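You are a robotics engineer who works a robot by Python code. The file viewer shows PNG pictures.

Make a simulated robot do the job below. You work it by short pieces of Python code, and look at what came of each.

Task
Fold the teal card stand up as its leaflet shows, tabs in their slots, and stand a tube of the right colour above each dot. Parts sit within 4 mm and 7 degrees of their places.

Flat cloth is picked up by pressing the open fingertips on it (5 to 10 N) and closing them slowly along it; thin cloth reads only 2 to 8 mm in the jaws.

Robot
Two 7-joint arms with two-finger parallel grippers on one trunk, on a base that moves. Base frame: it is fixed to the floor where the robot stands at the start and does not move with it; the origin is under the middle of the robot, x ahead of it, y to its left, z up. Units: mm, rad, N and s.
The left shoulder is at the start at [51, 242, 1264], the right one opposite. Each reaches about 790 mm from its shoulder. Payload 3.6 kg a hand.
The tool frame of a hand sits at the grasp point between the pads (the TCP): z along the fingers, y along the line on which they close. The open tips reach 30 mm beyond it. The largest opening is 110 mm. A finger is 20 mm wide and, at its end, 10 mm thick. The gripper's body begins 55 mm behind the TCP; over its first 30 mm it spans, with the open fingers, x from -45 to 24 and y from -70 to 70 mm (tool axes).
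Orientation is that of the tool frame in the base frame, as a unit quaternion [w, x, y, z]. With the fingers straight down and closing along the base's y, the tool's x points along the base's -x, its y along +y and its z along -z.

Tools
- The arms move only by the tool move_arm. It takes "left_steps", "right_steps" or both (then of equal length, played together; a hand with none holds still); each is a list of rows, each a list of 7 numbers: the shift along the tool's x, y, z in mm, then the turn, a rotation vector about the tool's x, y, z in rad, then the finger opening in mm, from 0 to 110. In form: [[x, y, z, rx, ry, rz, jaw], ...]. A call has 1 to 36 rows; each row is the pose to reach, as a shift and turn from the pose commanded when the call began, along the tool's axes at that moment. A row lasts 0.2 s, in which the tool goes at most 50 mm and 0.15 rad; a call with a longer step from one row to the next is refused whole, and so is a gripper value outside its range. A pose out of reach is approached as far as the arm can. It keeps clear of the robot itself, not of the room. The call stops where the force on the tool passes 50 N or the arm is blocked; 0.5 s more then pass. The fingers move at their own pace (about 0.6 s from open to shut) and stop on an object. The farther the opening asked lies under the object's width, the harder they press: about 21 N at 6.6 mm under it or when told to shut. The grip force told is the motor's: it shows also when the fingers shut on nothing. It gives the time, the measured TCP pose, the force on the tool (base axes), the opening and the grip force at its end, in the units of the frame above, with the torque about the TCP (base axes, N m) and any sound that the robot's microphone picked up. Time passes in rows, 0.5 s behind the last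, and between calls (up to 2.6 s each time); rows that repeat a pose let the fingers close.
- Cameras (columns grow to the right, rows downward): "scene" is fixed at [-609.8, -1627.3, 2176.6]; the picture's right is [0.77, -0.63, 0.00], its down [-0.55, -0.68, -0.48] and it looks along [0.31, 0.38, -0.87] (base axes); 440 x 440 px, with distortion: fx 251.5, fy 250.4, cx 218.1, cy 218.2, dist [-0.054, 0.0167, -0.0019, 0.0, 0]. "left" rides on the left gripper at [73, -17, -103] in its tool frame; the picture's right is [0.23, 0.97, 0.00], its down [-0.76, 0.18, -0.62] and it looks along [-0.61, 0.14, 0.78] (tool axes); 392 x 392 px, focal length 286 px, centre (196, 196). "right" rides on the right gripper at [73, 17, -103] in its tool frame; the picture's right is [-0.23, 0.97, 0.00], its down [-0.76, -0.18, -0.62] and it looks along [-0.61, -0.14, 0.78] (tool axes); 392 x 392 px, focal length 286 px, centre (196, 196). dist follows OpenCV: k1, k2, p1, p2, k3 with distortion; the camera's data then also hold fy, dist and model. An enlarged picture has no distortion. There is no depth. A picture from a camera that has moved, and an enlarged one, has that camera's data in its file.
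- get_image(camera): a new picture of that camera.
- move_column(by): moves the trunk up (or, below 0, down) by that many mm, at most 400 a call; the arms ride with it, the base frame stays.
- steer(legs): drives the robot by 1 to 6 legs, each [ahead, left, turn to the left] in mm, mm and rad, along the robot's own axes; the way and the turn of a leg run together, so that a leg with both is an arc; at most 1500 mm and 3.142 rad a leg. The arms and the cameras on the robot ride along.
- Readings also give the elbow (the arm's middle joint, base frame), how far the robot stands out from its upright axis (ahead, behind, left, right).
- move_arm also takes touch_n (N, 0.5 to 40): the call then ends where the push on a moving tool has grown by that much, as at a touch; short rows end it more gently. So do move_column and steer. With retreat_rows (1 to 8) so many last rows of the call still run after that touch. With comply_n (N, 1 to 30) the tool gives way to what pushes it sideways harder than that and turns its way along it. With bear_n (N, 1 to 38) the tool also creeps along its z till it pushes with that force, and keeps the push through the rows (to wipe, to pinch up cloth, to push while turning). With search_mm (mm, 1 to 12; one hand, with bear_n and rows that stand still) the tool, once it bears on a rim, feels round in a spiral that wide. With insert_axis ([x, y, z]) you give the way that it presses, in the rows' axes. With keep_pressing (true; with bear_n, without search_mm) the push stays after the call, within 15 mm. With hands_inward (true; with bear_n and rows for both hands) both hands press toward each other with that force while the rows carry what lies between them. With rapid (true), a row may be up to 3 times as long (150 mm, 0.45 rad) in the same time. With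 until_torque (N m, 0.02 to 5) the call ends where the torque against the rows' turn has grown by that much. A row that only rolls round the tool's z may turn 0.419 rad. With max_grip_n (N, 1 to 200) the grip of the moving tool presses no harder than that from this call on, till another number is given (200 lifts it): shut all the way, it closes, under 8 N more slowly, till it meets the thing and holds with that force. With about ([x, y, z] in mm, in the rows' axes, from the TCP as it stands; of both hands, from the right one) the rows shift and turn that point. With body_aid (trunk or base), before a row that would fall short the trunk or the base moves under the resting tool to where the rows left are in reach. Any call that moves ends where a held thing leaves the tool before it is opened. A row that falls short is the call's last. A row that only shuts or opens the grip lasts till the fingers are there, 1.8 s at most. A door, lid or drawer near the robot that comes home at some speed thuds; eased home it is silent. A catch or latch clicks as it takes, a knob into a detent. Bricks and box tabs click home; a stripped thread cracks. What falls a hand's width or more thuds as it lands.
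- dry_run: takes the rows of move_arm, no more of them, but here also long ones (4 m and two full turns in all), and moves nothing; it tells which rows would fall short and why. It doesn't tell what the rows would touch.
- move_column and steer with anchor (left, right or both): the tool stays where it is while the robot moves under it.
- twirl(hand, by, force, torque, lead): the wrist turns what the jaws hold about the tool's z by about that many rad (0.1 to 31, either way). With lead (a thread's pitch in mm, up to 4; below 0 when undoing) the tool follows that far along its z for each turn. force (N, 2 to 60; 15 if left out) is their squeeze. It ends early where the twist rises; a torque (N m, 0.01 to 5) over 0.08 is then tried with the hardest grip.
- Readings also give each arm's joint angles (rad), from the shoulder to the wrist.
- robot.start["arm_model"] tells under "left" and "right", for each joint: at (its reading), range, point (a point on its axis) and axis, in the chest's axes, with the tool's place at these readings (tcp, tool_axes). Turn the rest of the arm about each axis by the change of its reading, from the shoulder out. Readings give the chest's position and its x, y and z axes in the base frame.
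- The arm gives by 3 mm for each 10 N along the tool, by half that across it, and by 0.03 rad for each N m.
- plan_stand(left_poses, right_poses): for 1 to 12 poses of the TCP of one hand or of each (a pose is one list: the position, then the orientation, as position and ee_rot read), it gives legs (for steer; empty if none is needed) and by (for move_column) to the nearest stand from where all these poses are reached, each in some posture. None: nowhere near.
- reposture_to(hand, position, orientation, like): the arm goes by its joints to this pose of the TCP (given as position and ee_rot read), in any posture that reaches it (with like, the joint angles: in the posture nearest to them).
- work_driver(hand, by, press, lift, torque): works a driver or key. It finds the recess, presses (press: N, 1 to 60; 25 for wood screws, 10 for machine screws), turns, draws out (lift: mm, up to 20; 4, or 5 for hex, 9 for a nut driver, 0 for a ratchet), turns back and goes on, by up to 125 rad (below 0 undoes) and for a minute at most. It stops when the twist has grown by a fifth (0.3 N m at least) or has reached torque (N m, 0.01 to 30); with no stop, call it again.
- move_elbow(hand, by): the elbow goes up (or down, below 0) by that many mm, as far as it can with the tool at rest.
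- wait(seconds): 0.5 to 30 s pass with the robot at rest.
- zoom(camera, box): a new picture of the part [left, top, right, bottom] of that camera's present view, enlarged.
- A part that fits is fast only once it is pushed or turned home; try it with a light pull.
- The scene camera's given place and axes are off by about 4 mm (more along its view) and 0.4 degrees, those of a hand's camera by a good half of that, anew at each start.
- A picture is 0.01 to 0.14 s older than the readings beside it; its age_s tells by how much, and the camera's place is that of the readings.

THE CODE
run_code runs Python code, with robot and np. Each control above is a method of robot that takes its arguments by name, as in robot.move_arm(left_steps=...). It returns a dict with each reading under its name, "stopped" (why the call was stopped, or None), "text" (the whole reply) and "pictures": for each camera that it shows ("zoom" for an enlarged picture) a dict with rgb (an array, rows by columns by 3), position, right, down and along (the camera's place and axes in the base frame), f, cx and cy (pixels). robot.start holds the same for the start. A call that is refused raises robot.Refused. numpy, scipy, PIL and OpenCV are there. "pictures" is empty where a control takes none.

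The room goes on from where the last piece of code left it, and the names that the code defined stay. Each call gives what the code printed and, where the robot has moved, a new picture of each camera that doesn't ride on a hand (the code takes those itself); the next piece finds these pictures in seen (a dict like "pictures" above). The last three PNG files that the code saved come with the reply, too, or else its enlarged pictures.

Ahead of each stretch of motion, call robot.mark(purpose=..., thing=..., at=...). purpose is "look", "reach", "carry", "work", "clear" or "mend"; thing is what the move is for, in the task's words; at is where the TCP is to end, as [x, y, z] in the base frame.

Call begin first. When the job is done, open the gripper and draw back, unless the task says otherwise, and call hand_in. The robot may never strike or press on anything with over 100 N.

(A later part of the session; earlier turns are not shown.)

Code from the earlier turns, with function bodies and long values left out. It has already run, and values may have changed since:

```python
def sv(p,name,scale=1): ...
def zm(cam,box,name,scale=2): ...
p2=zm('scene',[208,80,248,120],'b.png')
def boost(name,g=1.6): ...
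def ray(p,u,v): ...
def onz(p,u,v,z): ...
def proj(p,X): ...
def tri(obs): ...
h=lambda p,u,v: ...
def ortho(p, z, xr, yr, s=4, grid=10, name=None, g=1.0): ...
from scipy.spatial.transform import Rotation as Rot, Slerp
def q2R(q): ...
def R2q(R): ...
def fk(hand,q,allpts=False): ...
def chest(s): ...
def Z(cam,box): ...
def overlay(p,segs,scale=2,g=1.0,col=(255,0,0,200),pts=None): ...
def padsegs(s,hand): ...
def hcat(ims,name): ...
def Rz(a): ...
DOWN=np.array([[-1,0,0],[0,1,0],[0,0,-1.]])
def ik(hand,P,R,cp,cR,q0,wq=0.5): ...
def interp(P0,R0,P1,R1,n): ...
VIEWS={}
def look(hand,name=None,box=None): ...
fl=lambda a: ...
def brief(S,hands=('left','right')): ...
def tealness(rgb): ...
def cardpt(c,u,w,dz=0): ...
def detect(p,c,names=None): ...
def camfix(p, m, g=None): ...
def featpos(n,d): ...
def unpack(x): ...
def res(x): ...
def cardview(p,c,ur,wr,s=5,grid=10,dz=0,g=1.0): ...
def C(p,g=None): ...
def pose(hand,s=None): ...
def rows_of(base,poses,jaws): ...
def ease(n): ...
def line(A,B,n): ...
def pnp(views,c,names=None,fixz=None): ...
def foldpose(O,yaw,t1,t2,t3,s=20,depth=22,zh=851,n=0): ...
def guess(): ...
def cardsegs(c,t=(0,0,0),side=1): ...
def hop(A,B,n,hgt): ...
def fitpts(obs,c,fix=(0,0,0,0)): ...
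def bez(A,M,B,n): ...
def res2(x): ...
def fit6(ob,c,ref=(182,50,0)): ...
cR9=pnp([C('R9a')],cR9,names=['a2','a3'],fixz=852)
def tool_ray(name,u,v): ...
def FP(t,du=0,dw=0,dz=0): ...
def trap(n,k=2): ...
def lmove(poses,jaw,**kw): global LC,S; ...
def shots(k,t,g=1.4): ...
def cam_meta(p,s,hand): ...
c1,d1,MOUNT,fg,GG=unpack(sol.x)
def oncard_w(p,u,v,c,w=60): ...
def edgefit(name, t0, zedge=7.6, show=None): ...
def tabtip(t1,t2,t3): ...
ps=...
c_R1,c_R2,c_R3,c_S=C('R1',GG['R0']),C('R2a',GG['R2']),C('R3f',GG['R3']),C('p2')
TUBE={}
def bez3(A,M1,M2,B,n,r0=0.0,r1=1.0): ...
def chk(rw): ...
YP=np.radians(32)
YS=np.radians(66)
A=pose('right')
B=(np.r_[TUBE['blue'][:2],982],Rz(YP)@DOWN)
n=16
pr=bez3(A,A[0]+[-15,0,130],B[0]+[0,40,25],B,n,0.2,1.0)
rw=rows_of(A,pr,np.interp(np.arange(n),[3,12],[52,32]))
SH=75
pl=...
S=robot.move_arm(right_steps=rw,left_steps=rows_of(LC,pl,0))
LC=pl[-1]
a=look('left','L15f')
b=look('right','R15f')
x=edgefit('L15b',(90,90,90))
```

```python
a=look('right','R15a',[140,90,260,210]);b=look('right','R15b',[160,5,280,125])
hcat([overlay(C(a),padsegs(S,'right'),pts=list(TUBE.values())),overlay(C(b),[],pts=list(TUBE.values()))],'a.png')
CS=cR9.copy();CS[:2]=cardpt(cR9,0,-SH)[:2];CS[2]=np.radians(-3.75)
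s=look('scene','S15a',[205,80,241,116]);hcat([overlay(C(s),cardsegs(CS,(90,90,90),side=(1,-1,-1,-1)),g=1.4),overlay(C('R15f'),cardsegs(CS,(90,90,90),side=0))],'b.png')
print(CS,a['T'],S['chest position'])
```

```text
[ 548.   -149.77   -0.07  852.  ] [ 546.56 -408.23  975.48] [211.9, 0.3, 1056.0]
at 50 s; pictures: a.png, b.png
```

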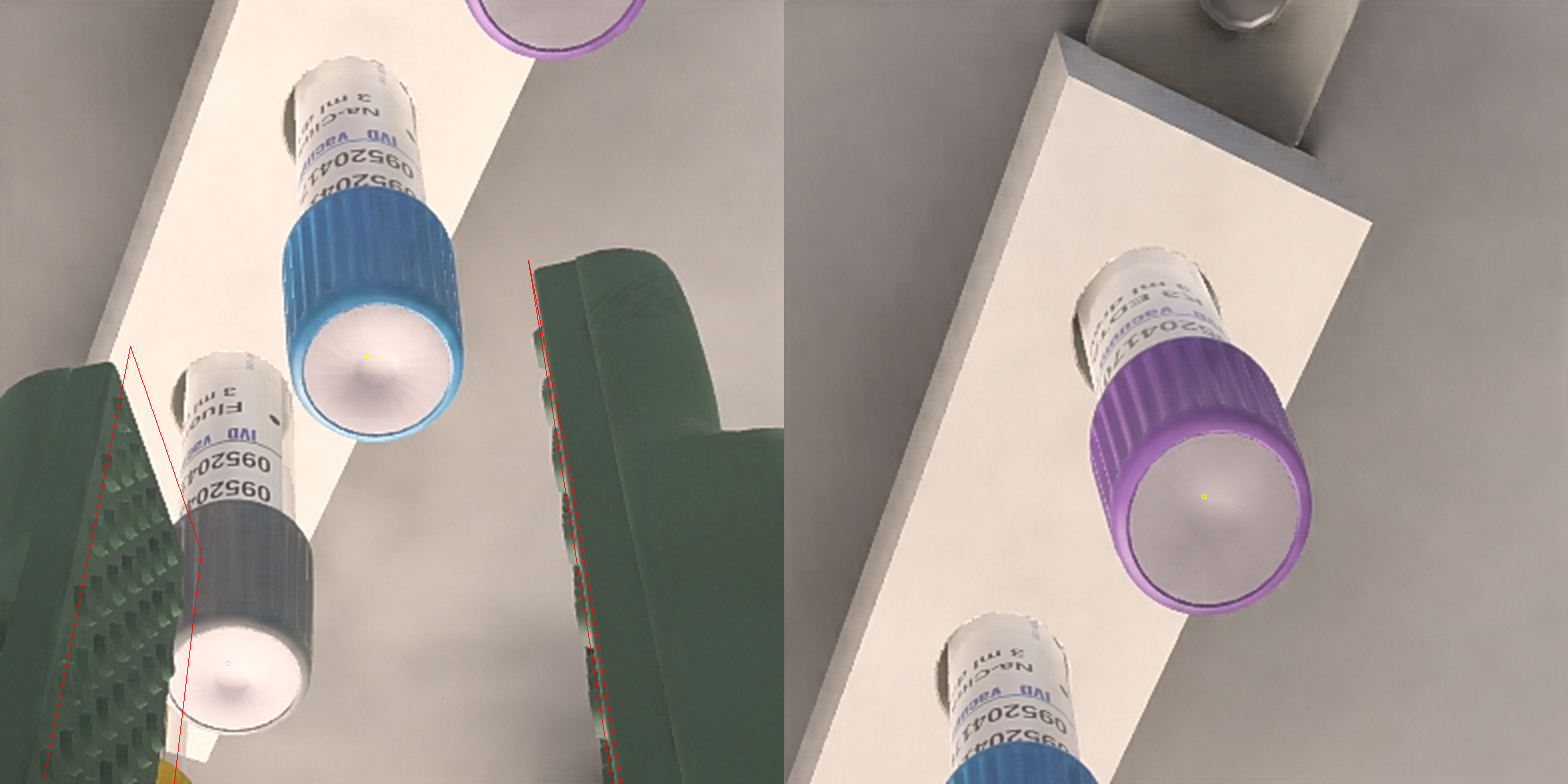

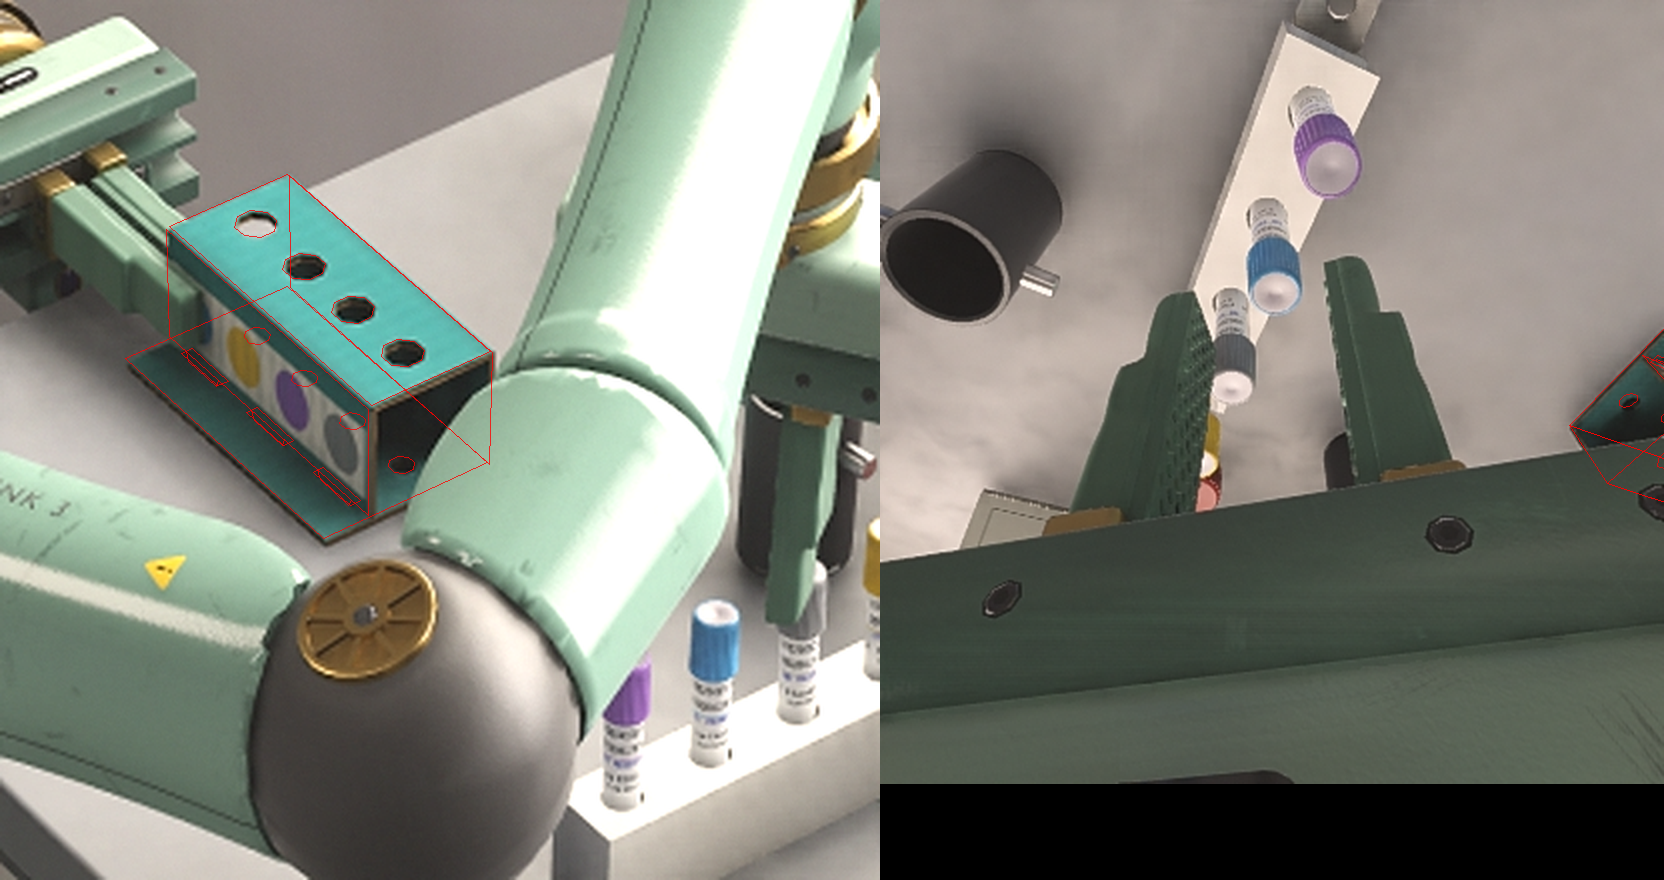

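```python
ZC=937.3
top={'blue':onz(C('R15a'),376/2,371/2,ZC),'grey':onz(C('R15a'),237/2,680/2,ZC),'purple':onz(C('R15b'),(1214-784)/2,519/2,ZC)}
print(top)
print('blue at rack',onz(C('R15a'),350/2,56/2,886),onz(C('R15a'),296/2,125/2,886),onz(C('R15a'),415/2,110/2,886))
RC=(VIEWS['R15a']['T']*0.6+pose('right')[0]*0.4,VIEWS['R15a']['R'])
def rmove(poses,jaw,**kw):
    global RC,S
    rw=rows_of(RC,poses,jaw);S=robot.move_arm(right_steps=rw,**kw);RC=poses[-1];brief(S);print('cmd',RC[0],chk(rw))
def hole(i,z): p=cardpt(CS,45,43.5-29*i);p[2]=z;return p
ZG=948
def pick(name,xy):
    Gp=(np.r_[xy[:2],ZG],Rz(YP)@DOWN)
    robot.mark(purpose='reach',thing=name+' tube',at=fl(Gp[0]))
    rmove(line(RC,Gp,5)+[Gp]*4,[32,31,30,29,28,0,0,0,0],max_grip_n=14)
pick('blue',top['blue'])
a=look('right','R16a',[130,90,270,230]);overlay(C(a),[]).save('a.png')
```

```text
{'blue': array([ 545.52, -405.74,  937.3 ]), 'grey': array([ 580.69, -407.49,  937.3 ]), 'purple': array([ 509.76, -403.86,  937.3 ])}
blue at rack [ 538.13 -410.11  886.  ] [ 546.84 -413.16  886.  ] [ 541.34 -401.86  886.  ]
t 52.9 stopped None
left [571.5, -84.6, 874.6] [0.517, 0.483, -0.515, 0.484] F [0.5, -0.1, 1.7] M [-0.02, 0.05, 0.03] w 1.9 g 20.8 q [0.855, 0.337, -0.871, 1.81, -1.497, 0.853, -1.307]
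right [543.7, -405.7, 947.1] [-0.003, -0.276, 0.961, -0.004] F [-0.6, 0.2, 0.3] M [-0.03, 0.02, 0.01] w 14.6 g 10.8 q [2.452, 1.421, -1.918, 2.042, 2.515, -2.18, 0.829]
left_mean force [0.35, 0.1, 1.44]
right_mean force [0.17, -0.33, -0.18]
right joints allow a turn about the tool's z of [2.269, -3.84]
cmd [ 545.52 -405.74  948.  ] (np.float64(8.1), np.float64(0.004))
at 53 s; pictures: scene, a.png
```

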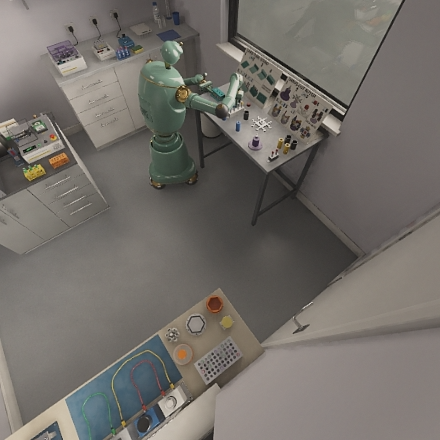

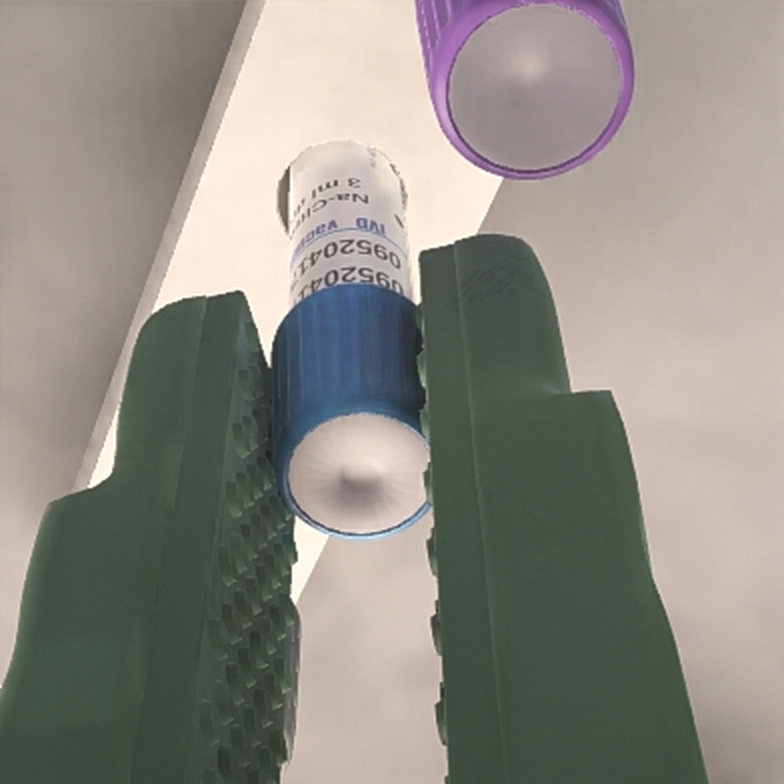

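```python
def smoothpath(A,way,B,n,r=(0.2,0.9),rad=30):
    pts=[np.array(A[0],float)]+[np.array(w,float) for w in way]+[np.array(B[0],float)];dense=[pts[0]]
    for i in range(1,len(pts)-1):
        a,b,c=pts[i-1:i+2];la,lc=np.linalg.norm(a-b),np.linalg.norm(c-b)
        ra,rc=(rad,rad) if np.isscalar(rad) else rad[i-1]
        p=b+(a-b)*min(ra/la,1 if i==1 else .5);q=b+(c-b)*min(rc/lc,1 if i==len(pts)-2 else .5)
        dense+=[(1-t)**2*p+2*t*(1-t)*b+t*t*q for t in np.linspace(0,1,15)]
    dense=np.array(dense+[pts[-1]]);s=np.r_[0,np.cumsum(np.linalg.norm(np.diff(dense,axis=0),axis=1)+1e-9)];s/=s[-1]
    rv=Rot.from_matrix(A[1].T@B[1]).as_rotvec()
    return [(np.array([np.interp(t,s,dense[:,k]) for k in range(3)]),A[1]@Rot.from_rotvec(rv*np.clip((t-r[0])/(r[1]-r[0]),0,1)).as_matrix()) for t in ease(n)]
def carry(name,i,zh=1001,off=(0,0,0)):
    B=(hole(i,zh)+off,Rz(YS)@DOWN)
    ps=smoothpath(RC,[np.r_[RC[0][:2],1016],np.r_[B[0][:2],1016]],B,17,rad=[(26,50),(60,15)])
    robot.mark(purpose='carry',thing=name+' tube',at=fl(hole(i,945)))
    rmove(ps,0)
carry('blue',0)
def hovershots(k):
    a=look('right','R%da'%k,[130,70,270,210]);b=look('left','L%da'%k,[90,0,230,140]);s=look('scene','S%da'%k,[205,76,241,112])
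    hcat([overlay(C(a),[],g=1.2),overlay(C(b),[],g=1.3)],'a.png');overlay(C(s),[],g=1.4).save('b.png');print(a['T'])
hovershots(17)
```

```text
t 56.5 stopped None
left [571.6, -84.5, 874.6] [0.517, 0.483, -0.515, 0.484] F [0.5, 0.2, 0.8] M [-0.04, 0.01, -0.02] w 1.9 g 20.9 q [0.855, 0.337, -0.871, 1.81, -1.497, 0.853, -1.307]
right [596.5, -108.9, 999.2] [-0.002, -0.544, 0.839, -0.003] F [-0.1, 0.7, -0.1] M [0.02, 0.0, -0.02] w 14.6 g 10.9 q [2.328, 0.534, -1.698, 1.831, 2.609, -1.934, 0.752]
right joints allow a turn about the tool's z of [2.793, -4.363]
cmd [ 595.74 -109.31 1001.  ] (np.float64(31.8), np.float64(0.075))
[ 597.17 -110.45  998.29]
at 57 s; pictures: scene, a.png, b.png
```

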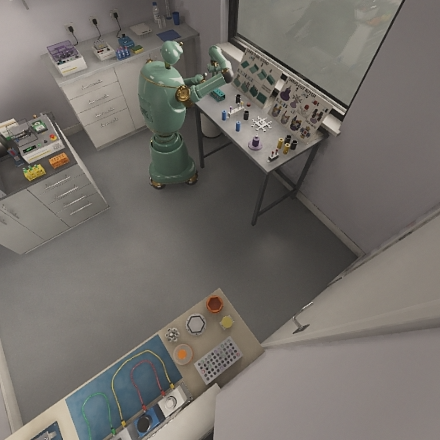

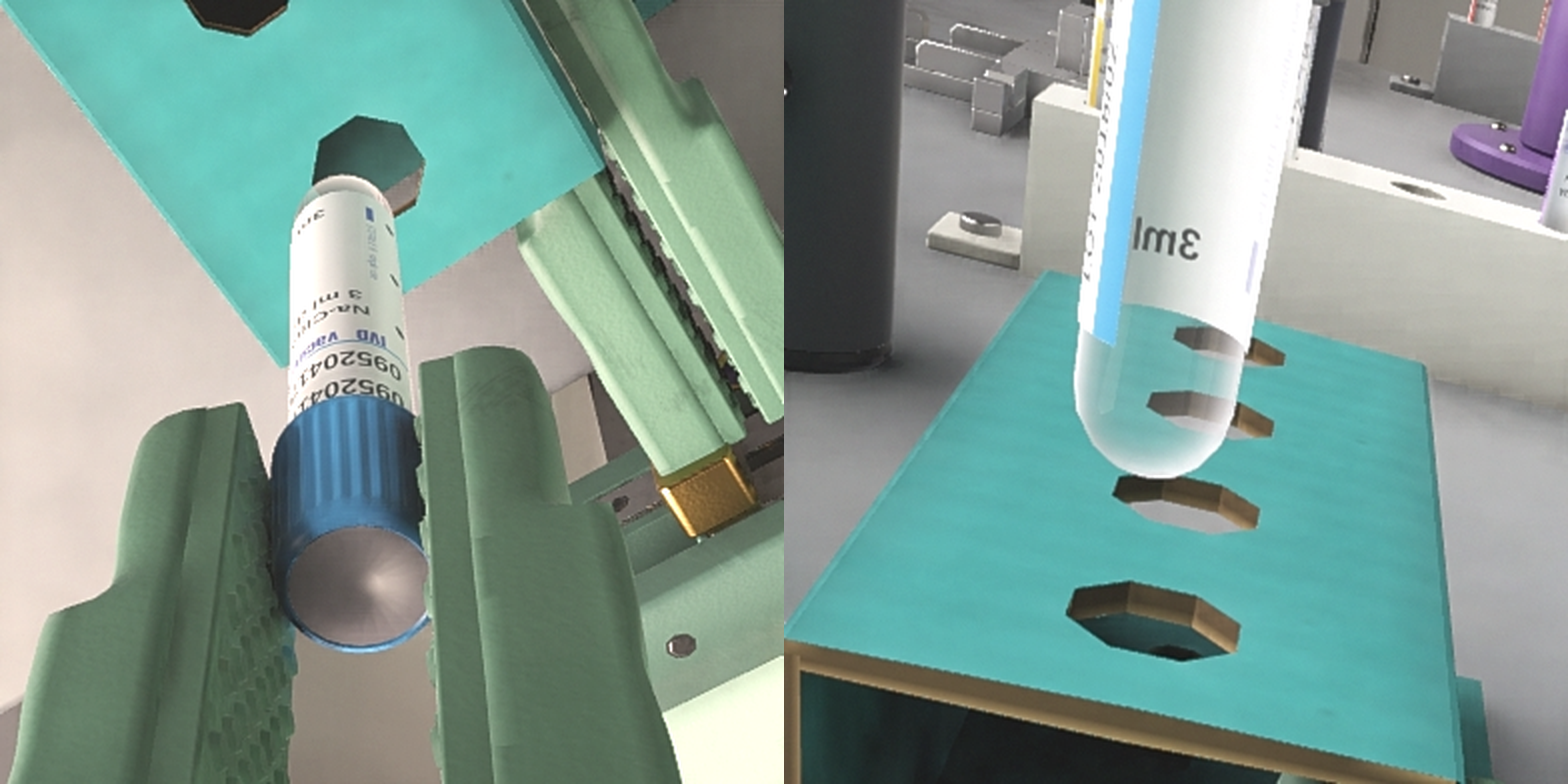

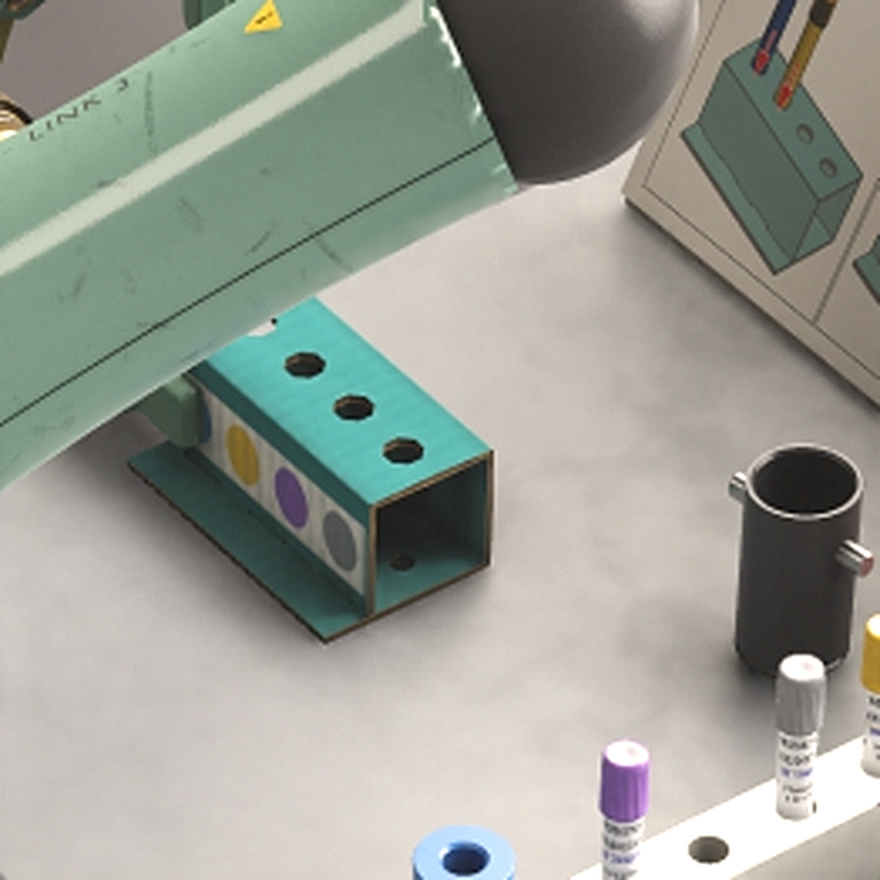

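```python
def anchored(name,px,X):
    p=C(name);d=X-onz(p,px[0]/2,px[1]/2,X[2]);p['position']=p['position']+d;print(name,'anchor shift',d);return p
def tubeoff(k,i,rh,rs,rtop,lh=None,ls=None,li=None,Ltube=None):
    H=hole(i,894);pr=anchored('R%da'%k,rh,H)
    T=onz(pr,rtop[0]/2,rtop[1]/2,pr['T'][2]-10)
    if lh is not None:
        pl=anchored('L%da'%k,lh,hole(i if li is None else li,894));X,e=tri([h(pr,*rs),h(pl,*ls)]);print('two cams: sphere-hole',X-H,e,'below TCP',pr['T'][2]-X[2])
    if Ltube is not None:
        X2=onz(pr,rs[0]/2,rs[1]/2,pr['T'][2]-Ltube);print('right only: sphere-hole',X2-H)
        if lh is None:X=X2
    print('top-hole',T-H);return X-H,T-H
db,dt=tubeoff(17,0,(368,171),(343,222),(358,587),(370,621),(371,398))
```

```text
R17a anchor shift [0.41 2.28 0.  ]
L17a anchor shift [1.17 5.7  0.  ]
two cams: sphere-hole [ 2.44 -1.81 17.39] [0.0918714450761804, 0.09187144507618546] below TCP 86.8996983264276
top-hole [ 1.16  0.72 94.29]
at 57 s; pictures: none, as the robot has not moved
```

```python
def insert(name,i,db,dt,Lt=86.9):
    global RC
    ax=(dt-db)/np.linalg.norm(dt-db);rv=np.cross(ax,[0,0,1.]);Rc=Rot.from_rotvec(rv).as_matrix()
    arm=dt+[0,0,10]-db
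    sh=-np.r_[db[:2],0]+(Rc@arm-arm)
    A=(RC[0]+sh,Rc@RC[1]);D=db[2]+37.9
    ps=[((RC[0]+A[0])/2+[0,0,-1.5],Rot.from_rotvec(rv/2).as_matrix()@RC[1])]+[(A[0]+[0,0,-d],A[1]) for d in list(np.linspace(5,D-4,11))+[D-1.5,D-0.3,D+0.4]]
    robot.mark(purpose='carry',thing=name+' tube',at=fl(ps[-1][0]))
    rmove(ps,0,touch_n=4)
insert('blue',0,db,dt)
def seatshots(k):
    a=look('right','R%da'%k,[100,60,300,260]);b=look('left','L%da'%k,[50,0,280,230])
    hcat([overlay(C(a),[],g=1.2),overlay(C(b),[],g=1.6)],'a.png');print(a['T'])
seatshots(18)
```

```text
t 59.7 stopped None
left [571.6, -84.4, 874.5] [0.517, 0.484, -0.514, 0.484] F [-0.2, -0.2, 0.9] M [0.01, 0.08, -0.02] w 1.9 g 20.6 q [0.855, 0.339, -0.871, 1.81, -1.497, 0.853, -1.306]
right [594.2, -109.4, 943.8] [0.0, -0.545, 0.839, 0.013] F [-0.6, 0.5, 3.0] M [0.0, 0.0, -0.02] w 14.6 g 10.7 q [2.196, 0.571, -1.702, 1.904, 2.447, -1.827, 0.733]
right joints allow a turn about the tool's z of [2.967, -4.538]
cmd [ 594.75 -110.35  945.36] (np.float64(4.6), np.float64(0.018))
[ 595.35 -110.14  944.15]
at 60 s; pictures: scene, a.png
```

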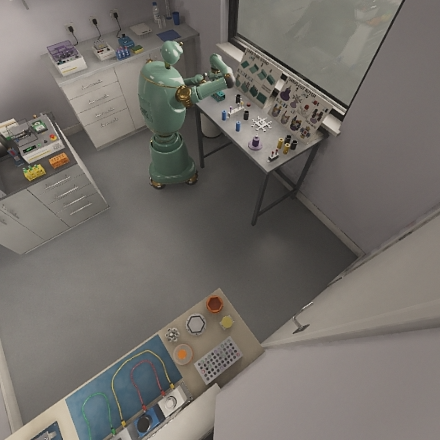

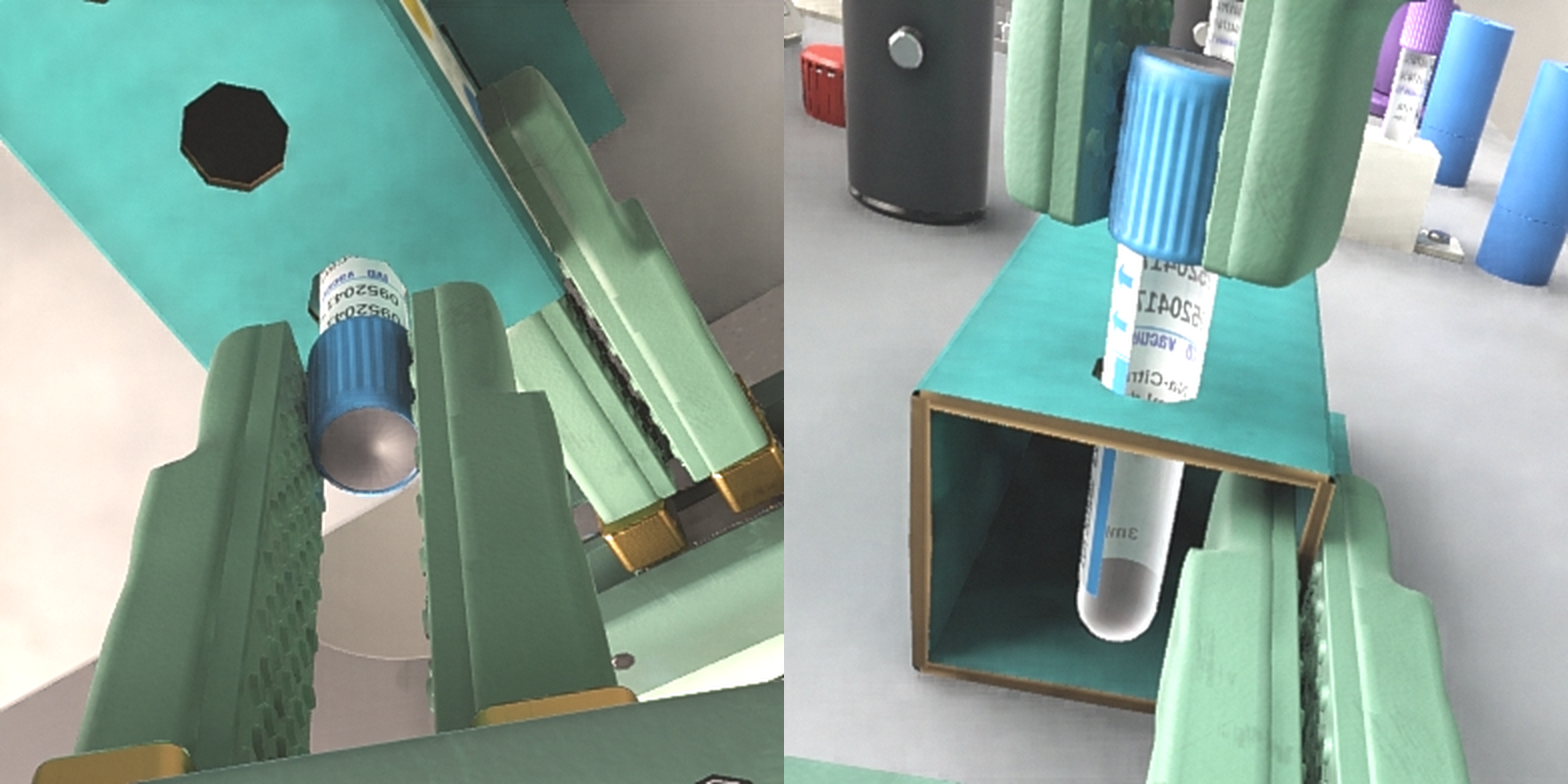

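```python
def release_goto(name,nxt,xy):
    robot.mark(purpose='clear',thing=name+' tube',at=fl(RC[0]))
    rmove([(RC[0]+[0,0,0.5],RC[1])],28)
    B=(np.r_[xy[:2],979],Rz(YP)@DOWN)
    robot.mark(purpose='reach',thing=nxt+' tube',at=fl(np.r_[xy[:2],ZG]))
    ps=smoothpath(RC,[np.r_[RC[0][:2],995],np.r_[B[0][:2],995]],B,14,rad=[(26,50),(60,15)])
    rmove(ps,np.interp(np.arange(14),[3,5],[28,32]))
top['yellow']=TUBE['yellow']+[0.5,1.1,1.3]
release_goto('blue','yellow',top['yellow'])
def rackshots(k):
    a=look('right','R%da'%k,[140,90,260,210]);b=look('left','L%da'%k,[50,0,280,230])
    hcat([overlay(C(a),[],pts=list(top.values())),overlay(C(b),[],g=1.4)],'a.png');print(a['T'])
rackshots(19)
```

```text
t 60.3 stopped None
left [571.5, -84.4, 874.6] [0.516, 0.484, -0.515, 0.484] F [0.0, -0.1, 1.5] M [0.02, 0.03, 0.01] w 1.9 g 21.1 q [0.855, 0.339, -0.871, 1.81, -1.497, 0.853, -1.307]
right [595.4, -109.5, 943.5] [0.0, -0.545, 0.839, 0.014] F [-0.5, -0.3, -0.1] M [-0.01, -0.03, -0.01] w 27.6 g 0.0 q [2.194, 0.571, -1.702, 1.902, 2.447, -1.827, 0.731]
right joints allow a turn about the tool's z of [2.967, -4.538]
cmd [ 594.75 -110.35  945.86] (np.float64(0.5), np.float64(0.0))
t 63.5 stopped None
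left [571.5, -84.6, 874.6] [0.516, 0.484, -0.515, 0.484] F [0.0, 0.0, 0.6] M [0.0, 0.03, -0.01] w 1.9 g 20.5 q [0.855, 0.339, -0.871, 1.81, -1.497, 0.853, -1.307]
right [614.3, -411.0, 977.4] [0.001, -0.275, 0.962, -0.003] F [0.1, 0.3, 0.3] M [0.0, -0.04, 0.01] w 30.7 g 0.2 q [2.389, 1.213, -1.855, 1.735, 2.539, -2.176, 0.723]
right joints allow a turn about the tool's z of [2.443, -4.189]
cmd [ 615.75 -409.8   979.  ] (np.float64(36.5), np.float64(0.09))
[ 614.68 -409.31  978.25]
at 64 s; pictures: scene, a.png
```

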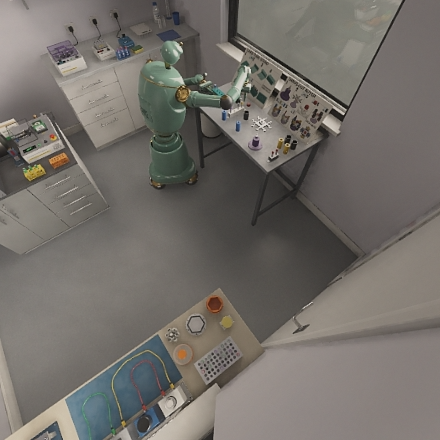

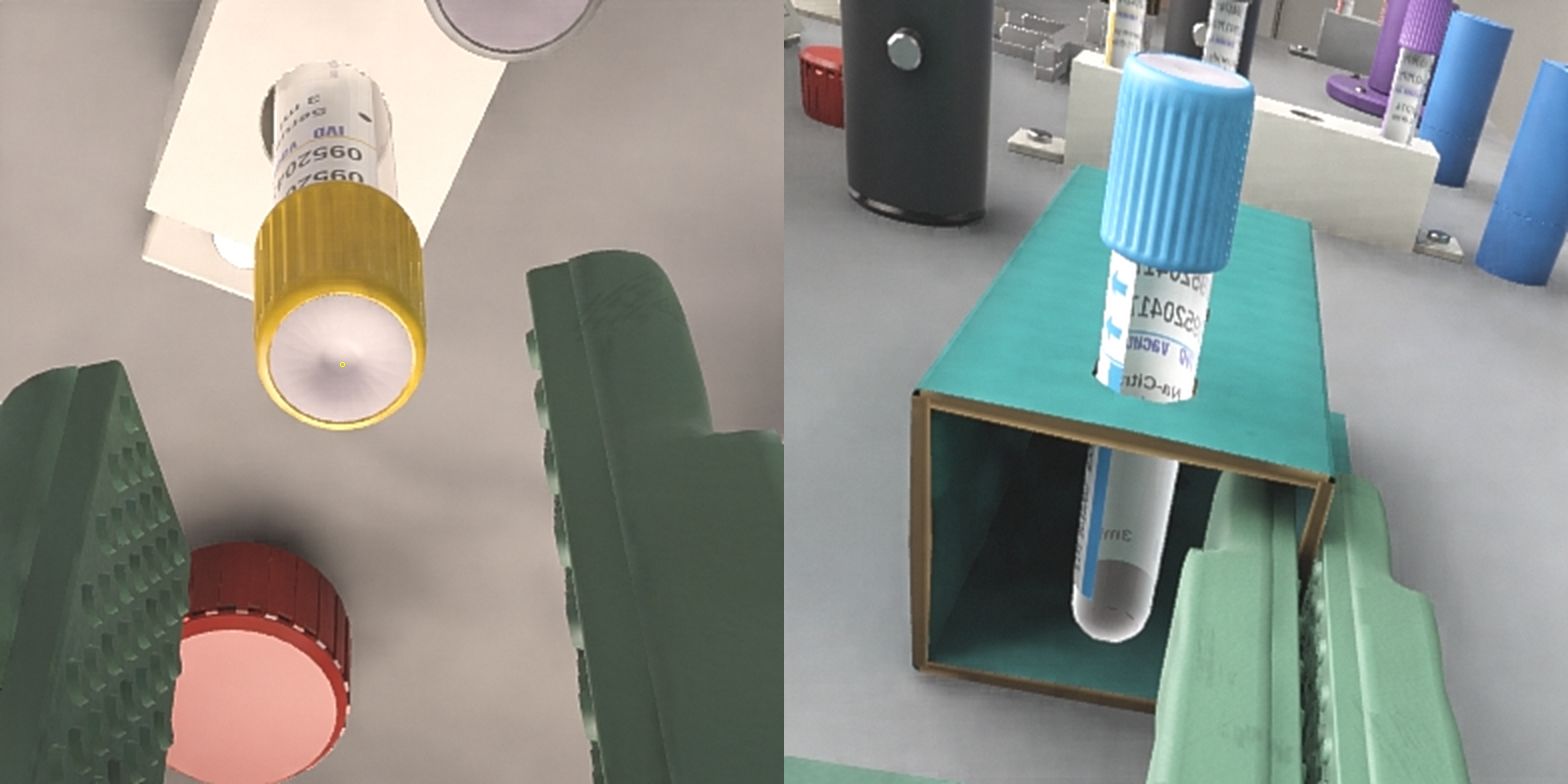

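```python
ax=(dt-db)/np.linalg.norm(dt-db);RPRE=Rot.from_rotvec(0.8*np.cross(ax,[0,0,1.])).as_matrix()@Rz(YS)@DOWN
def carry(name,i,zh=999,off=(-0.7,-0.6,0)):
    B=(hole(i,zh)+off,RPRE)
    ps=smoothpath(RC,[np.r_[RC[0][:2],1016],np.r_[B[0][:2],1016]],B,16,rad=[(26,50),(60,15)])
    robot.mark(purpose='carry',thing=name+' tube',at=fl(hole(i,945)))
    rmove(ps,0)
top['yellow']=onz(C('R19a'),343/2,358/2,ZC);print(top['yellow'])
pick('yellow',top['yellow']+[0.5,0,0])
assert 13<S['right_width']<17
carry('yellow',1)
hovershots(20)
```

```text
[ 615.14 -409.97  937.3 ]
t 66.1 stopped None
left [571.5, -84.7, 874.6] [0.517, 0.484, -0.515, 0.484] F [-0.5, -0.5, 1.0] M [0.0, 0.03, 0.03] w 1.9 g 21.3 q [0.855, 0.339, -0.871, 1.81, -1.497, 0.853, -1.307]
right [614.8, -409.4, 947.3] [0.0, -0.275, 0.961, -0.006] F [1.1, -1.7, 1.2] M [-0.1, -0.08, -0.01] w 15.0 g 13.3 q [2.309, 1.236, -1.845, 1.773, 2.438, -2.086, 0.679]
left_mean force [0.19, 0.19, 1.4]
right_mean force [1.37, -1.63, 2.01]
right joints allow a turn about the tool's z of [2.443, -4.189]
cmd [ 615.64 -409.97  948.  ] (np.float64(9.2), np.float64(0.0))
t 69.6 stopped None
left [571.5, -84.5, 874.6] [0.517, 0.483, -0.515, 0.484] F [-0.3, -0.8, 0.5] M [0.03, 0.02, -0.01] w 1.9 g 21.1 q [0.855, 0.337, -0.871, 1.81, -1.497, 0.853, -1.307]
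right [592.6, -138.2, 996.6] [0.0, -0.542, 0.84, 0.014] F [-0.7, -0.6, -0.2] M [-0.03, 0.0, 0.01] w 14.6 g 13.0 q [2.299, 0.644, -1.665, 1.881, 2.618, -1.965, 0.731]
right joints allow a turn about the tool's z of [2.967, -4.363]
cmd [ 593.15 -138.84  999.  ] (np.float64(31.2), np.float64(0.079))
[ 592.6  -139.66  997.3 ]
at 70 s; pictures: scene, a.png, b.png
```

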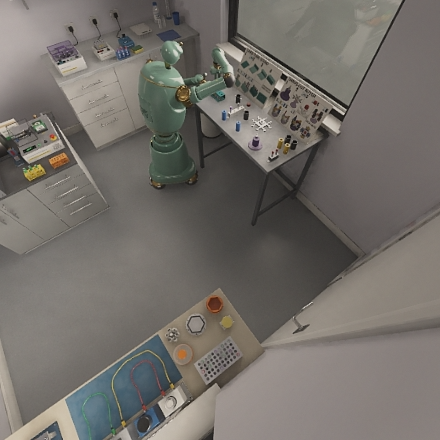

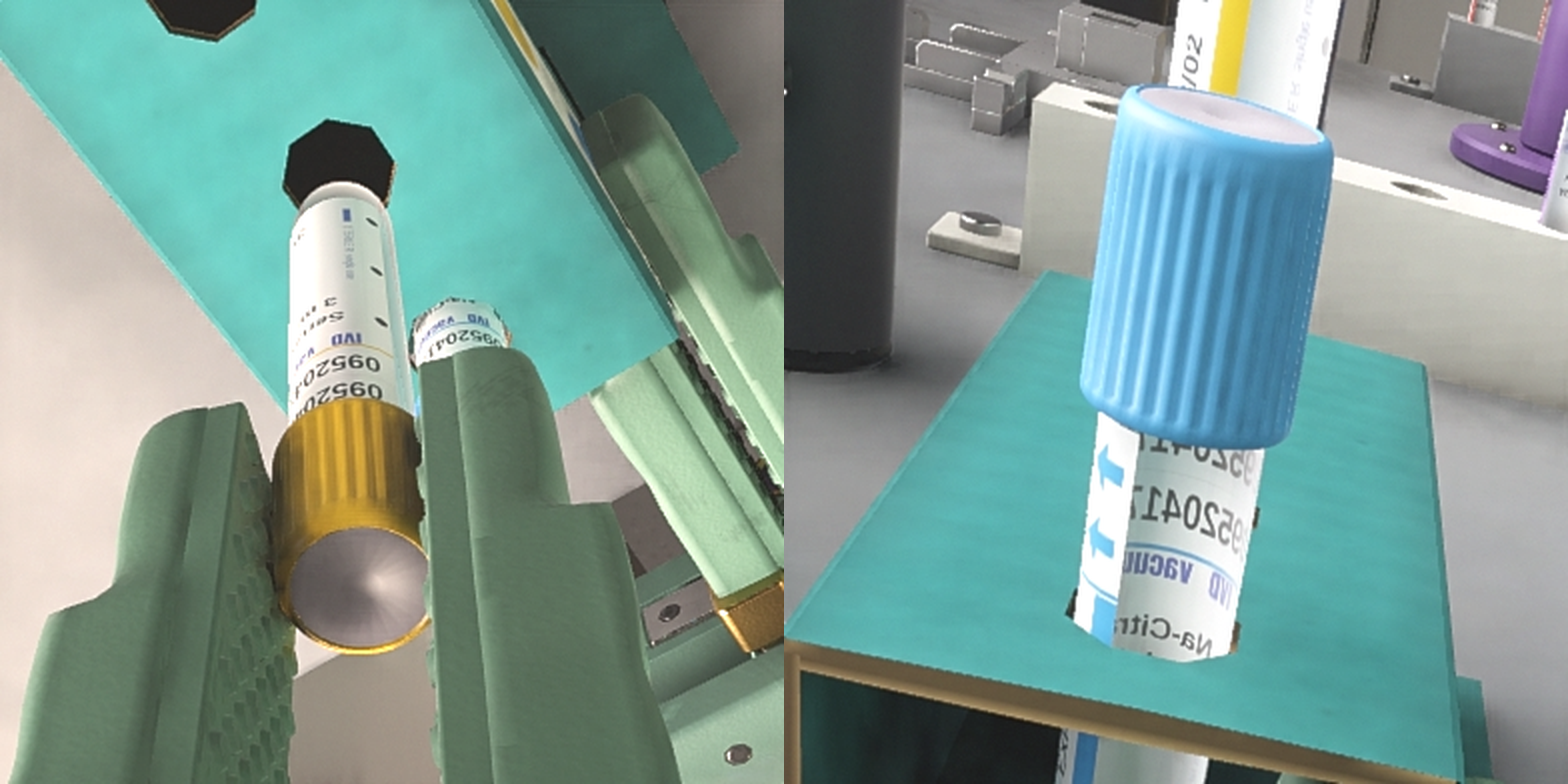

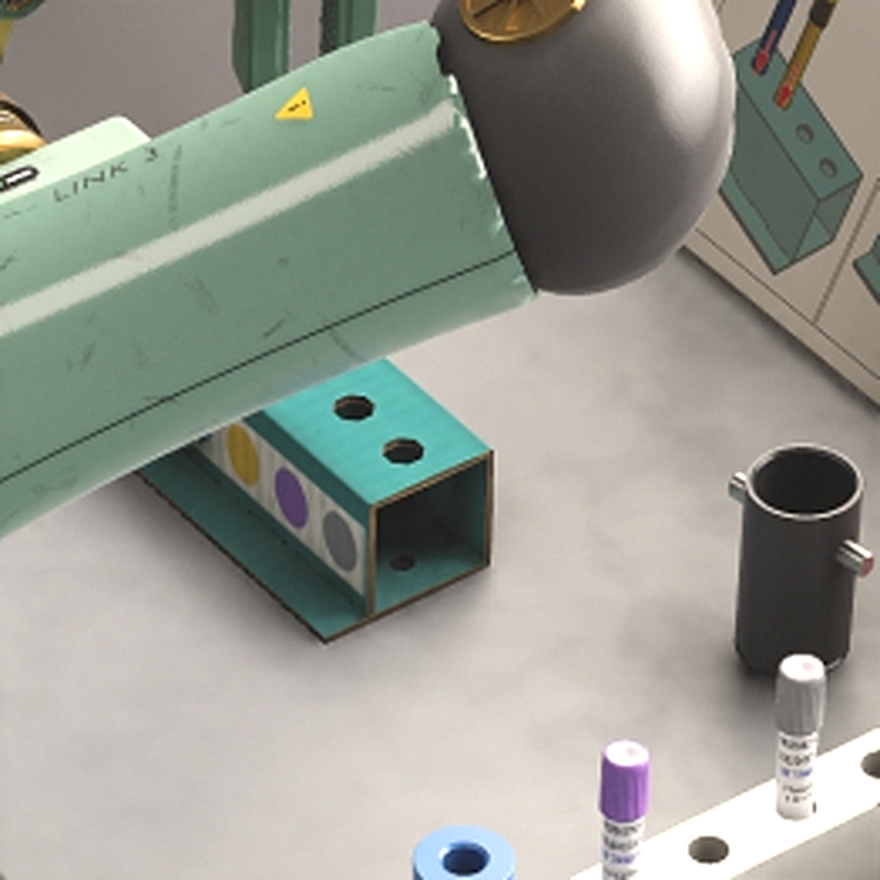

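```python
db,dt=tubeoff(20,1,(338.5,175),(342,228),(358,588),Ltube=86.9)
assert np.linalg.norm(db[:2])<4
insert('yellow',1,db,dt)
seatshots(21)
```

```text
R20a anchor shift [1.5  1.57 0.  ]
right only: sphere-hole [ 0.02  0.38 16.4 ]
top-hole [-0.51  0.13 93.3 ]
t 72.9 stopped None
left [571.7, -84.4, 874.5] [0.516, 0.484, -0.515, 0.484] F [-0.7, 1.3, 1.0] M [0.05, 0.07, 0.03] w 1.9 g 20.9 q [0.857, 0.339, -0.871, 1.81, -1.499, 0.852, -1.302]
right [593.5, -139.5, 942.5] [-0.004, -0.542, 0.84, 0.012] F [0.4, -1.6, 3.5] M [-0.09, -0.03, -0.01] w 14.6 g 12.9 q [2.176, 0.656, -1.682, 1.939, 2.456, -1.881, 0.723]
right joints allow a turn about the tool's z of [2.967, -4.363]
cmd [ 593.72 -138.94  944.3 ] (np.float64(4.5), np.float64(0.004))
[ 594.93 -139.14  942.69]
at 73 s; pictures: scene, a.png
```

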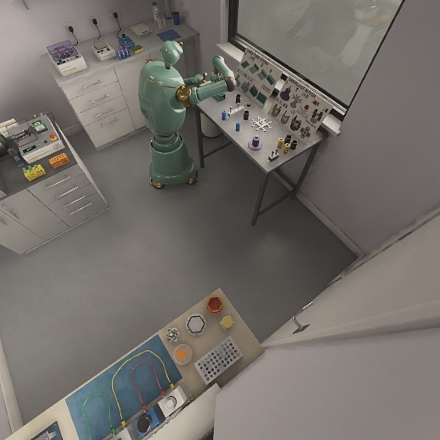

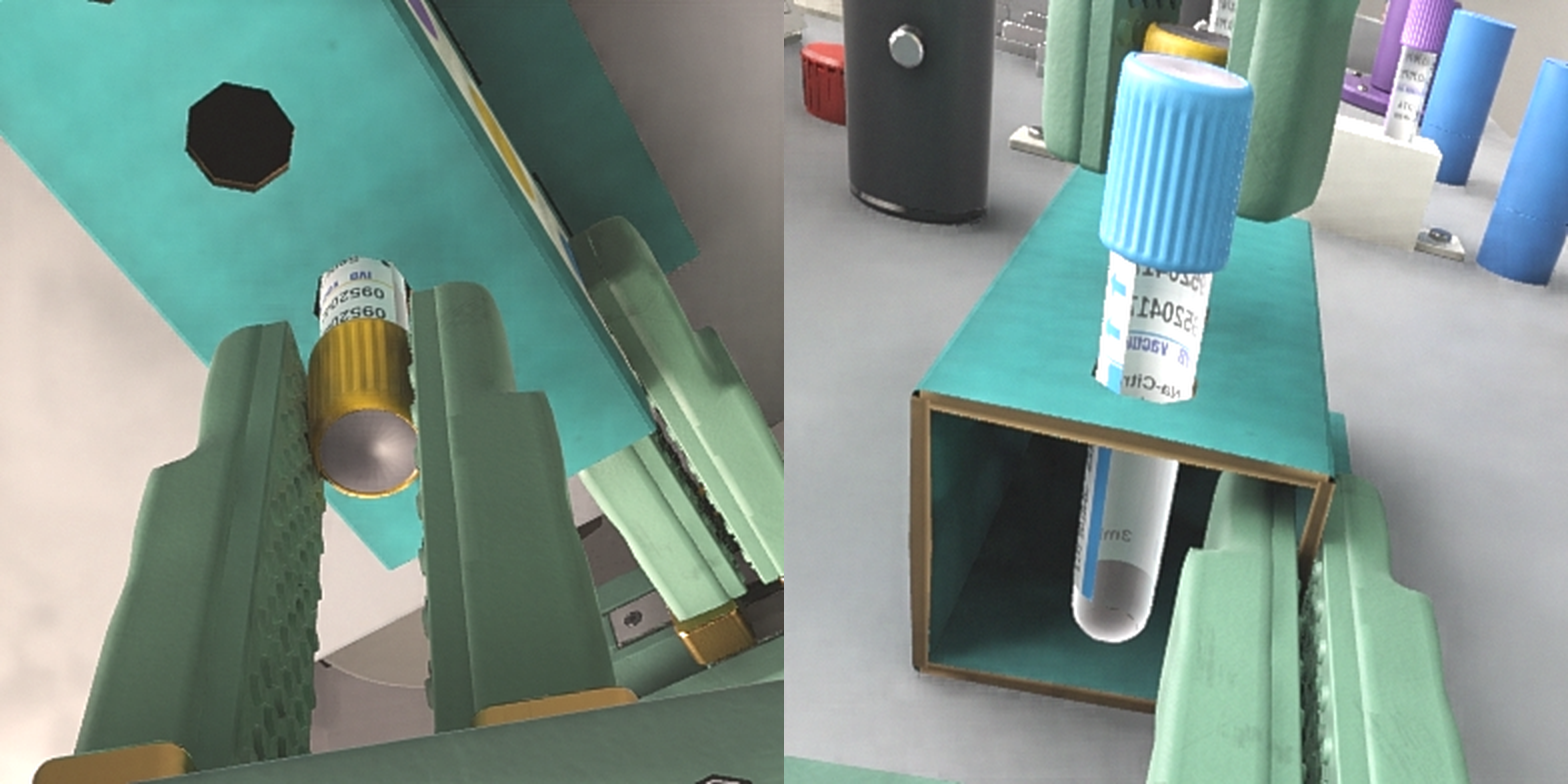

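```python
B=(np.r_[top['purple'][:2],979],Rz(YP)@DOWN)
ps=smoothpath(RC,[np.r_[RC[0][:2],995],np.r_[B[0][:2],995]],B,14,rad=[(26,50),(60,15)])+[(B[0]-[0,0,31],B[1]),B,(B[0]+[0,0,35],B[1])]
tx=robot.dry_run(right_steps=rows_of(RC,ps,30))['text'];print(tx)
assert 'every row' in tx
release_goto('yellow','purple',top['purple'])
rackshots(22)
```

```text
every row is in reach
t 73.7 stopped None
left [571.5, -84.4, 874.5] [0.517, 0.483, -0.515, 0.484] F [-0.3, 0.4, 1.1] M [-0.01, 0.05, -0.03] w 1.9 g 20.8 q [0.855, 0.339, -0.871, 1.81, -1.497, 0.853, -1.307]
right [593.3, -139.8, 942.1] [-0.004, -0.542, 0.84, 0.012] F [-0.3, -0.1, 0.0] M [0.01, 0.02, 0.0] w 28.4 g 0.1 q [2.178, 0.658, -1.682, 1.941, 2.456, -1.881, 0.724]
right joints allow a turn about the tool's z of [2.967, -4.363]
cmd [ 593.72 -138.94  944.8 ] (np.float64(0.5), np.float64(0.0))
t 76.9 stopped None
left [571.5, -84.6, 874.6] [0.517, 0.483, -0.514, 0.484] F [0.8, -0.3, 0.2] M [0.02, 0.05, -0.01] w 1.9 g 21.3 q [0.855, 0.339, -0.871, 1.81, -1.497, 0.853, -1.307]
right [508.7, -402.8, 979.0] [-0.003, -0.277, 0.961, -0.001] F [-0.1, 0.5, -0.1] M [0.01, 0.01, 0.03] w 32.6 g 0.0 q [2.559, 1.491, -1.876, 2.128, 2.731, -2.391, 1.012]
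right joints allow a turn about the tool's z of [1.92, -4.014]
cmd [ 509.76 -403.86  979.  ] (np.float64(34.2), np.float64(0.09))
[ 509.4  -402.96  978.82]
at 77 s; pictures: scene, a.png
```

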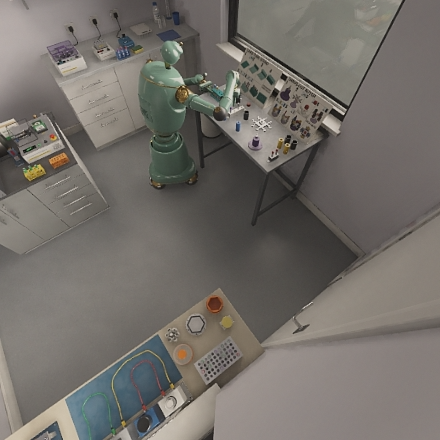

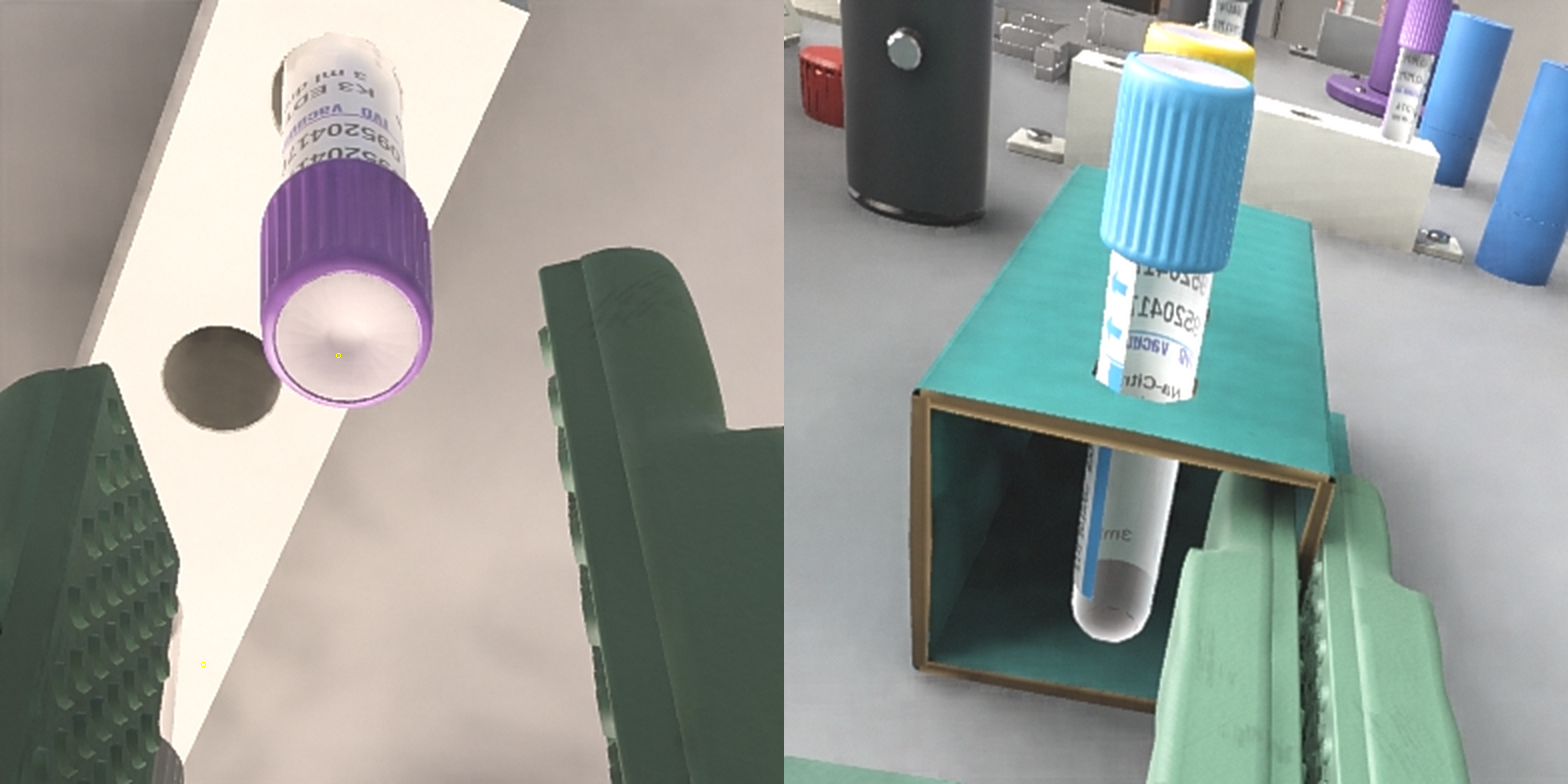

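```python
top['purple']=onz(C('R22a'),348/2,337/2,ZC);tg=top['purple']+(RC[0]-VIEWS['R22a']['T']);print(top['purple'],tg)
pick('purple',tg)
assert 13<S['right_width']<17
carry('purple',2)
hovershots(23)
```

```text
[ 507.84 -403.65  937.3 ] [ 508.2  -404.55  937.48]
t 79.7 stopped None
left [571.4, -84.6, 874.6] [0.517, 0.483, -0.515, 0.484] F [0.1, 1.2, 1.6] M [0.0, 0.02, 0.01] w 1.9 g 20.9 q [0.855, 0.337, -0.871, 1.81, -1.497, 0.853, -1.307]
right [509.5, -402.8, 947.3] [-0.002, -0.276, 0.961, -0.004] F [0.3, 0.3, 1.8] M [0.0, 0.07, 0.0] w 14.5 g 12.0 q [2.48, 1.525, -1.89, 2.169, 2.58, -2.271, 0.923]
left_mean force [-0.13, -0.19, 0.92]
right_mean force [-0.28, -0.27, 0.82]
right joints allow a turn about the tool's z of [2.094, -3.84]
cmd [ 508.2  -404.55  948.  ] (np.float64(9.2), np.float64(0.0))
t 83.5 stopped None
left [571.6, -84.5, 874.5] [0.516, 0.484, -0.515, 0.484] F [-0.5, 0.9, 1.5] M [-0.02, 0.04, -0.01] w 1.9 g 21.5 q [0.857, 0.339, -0.871, 1.812, -1.497, 0.853, -1.304]
right [590.4, -166.5, 995.8] [-0.002, -0.543, 0.84, 0.012] F [0.1, -0.5, -0.8] M [0.02, -0.02, -0.03] w 14.5 g 10.9 q [2.297, 0.723, -1.66, 1.913, 2.628, -2.007, 0.712]
right joints allow a turn about the tool's z of [2.967, -4.189]
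cmd [ 591.25 -167.78  999.  ] (np.float64(29.2), np.float64(0.079))
[ 592.19 -165.91  997.75]
at 84 s; pictures: scene, a.png, b.png
```

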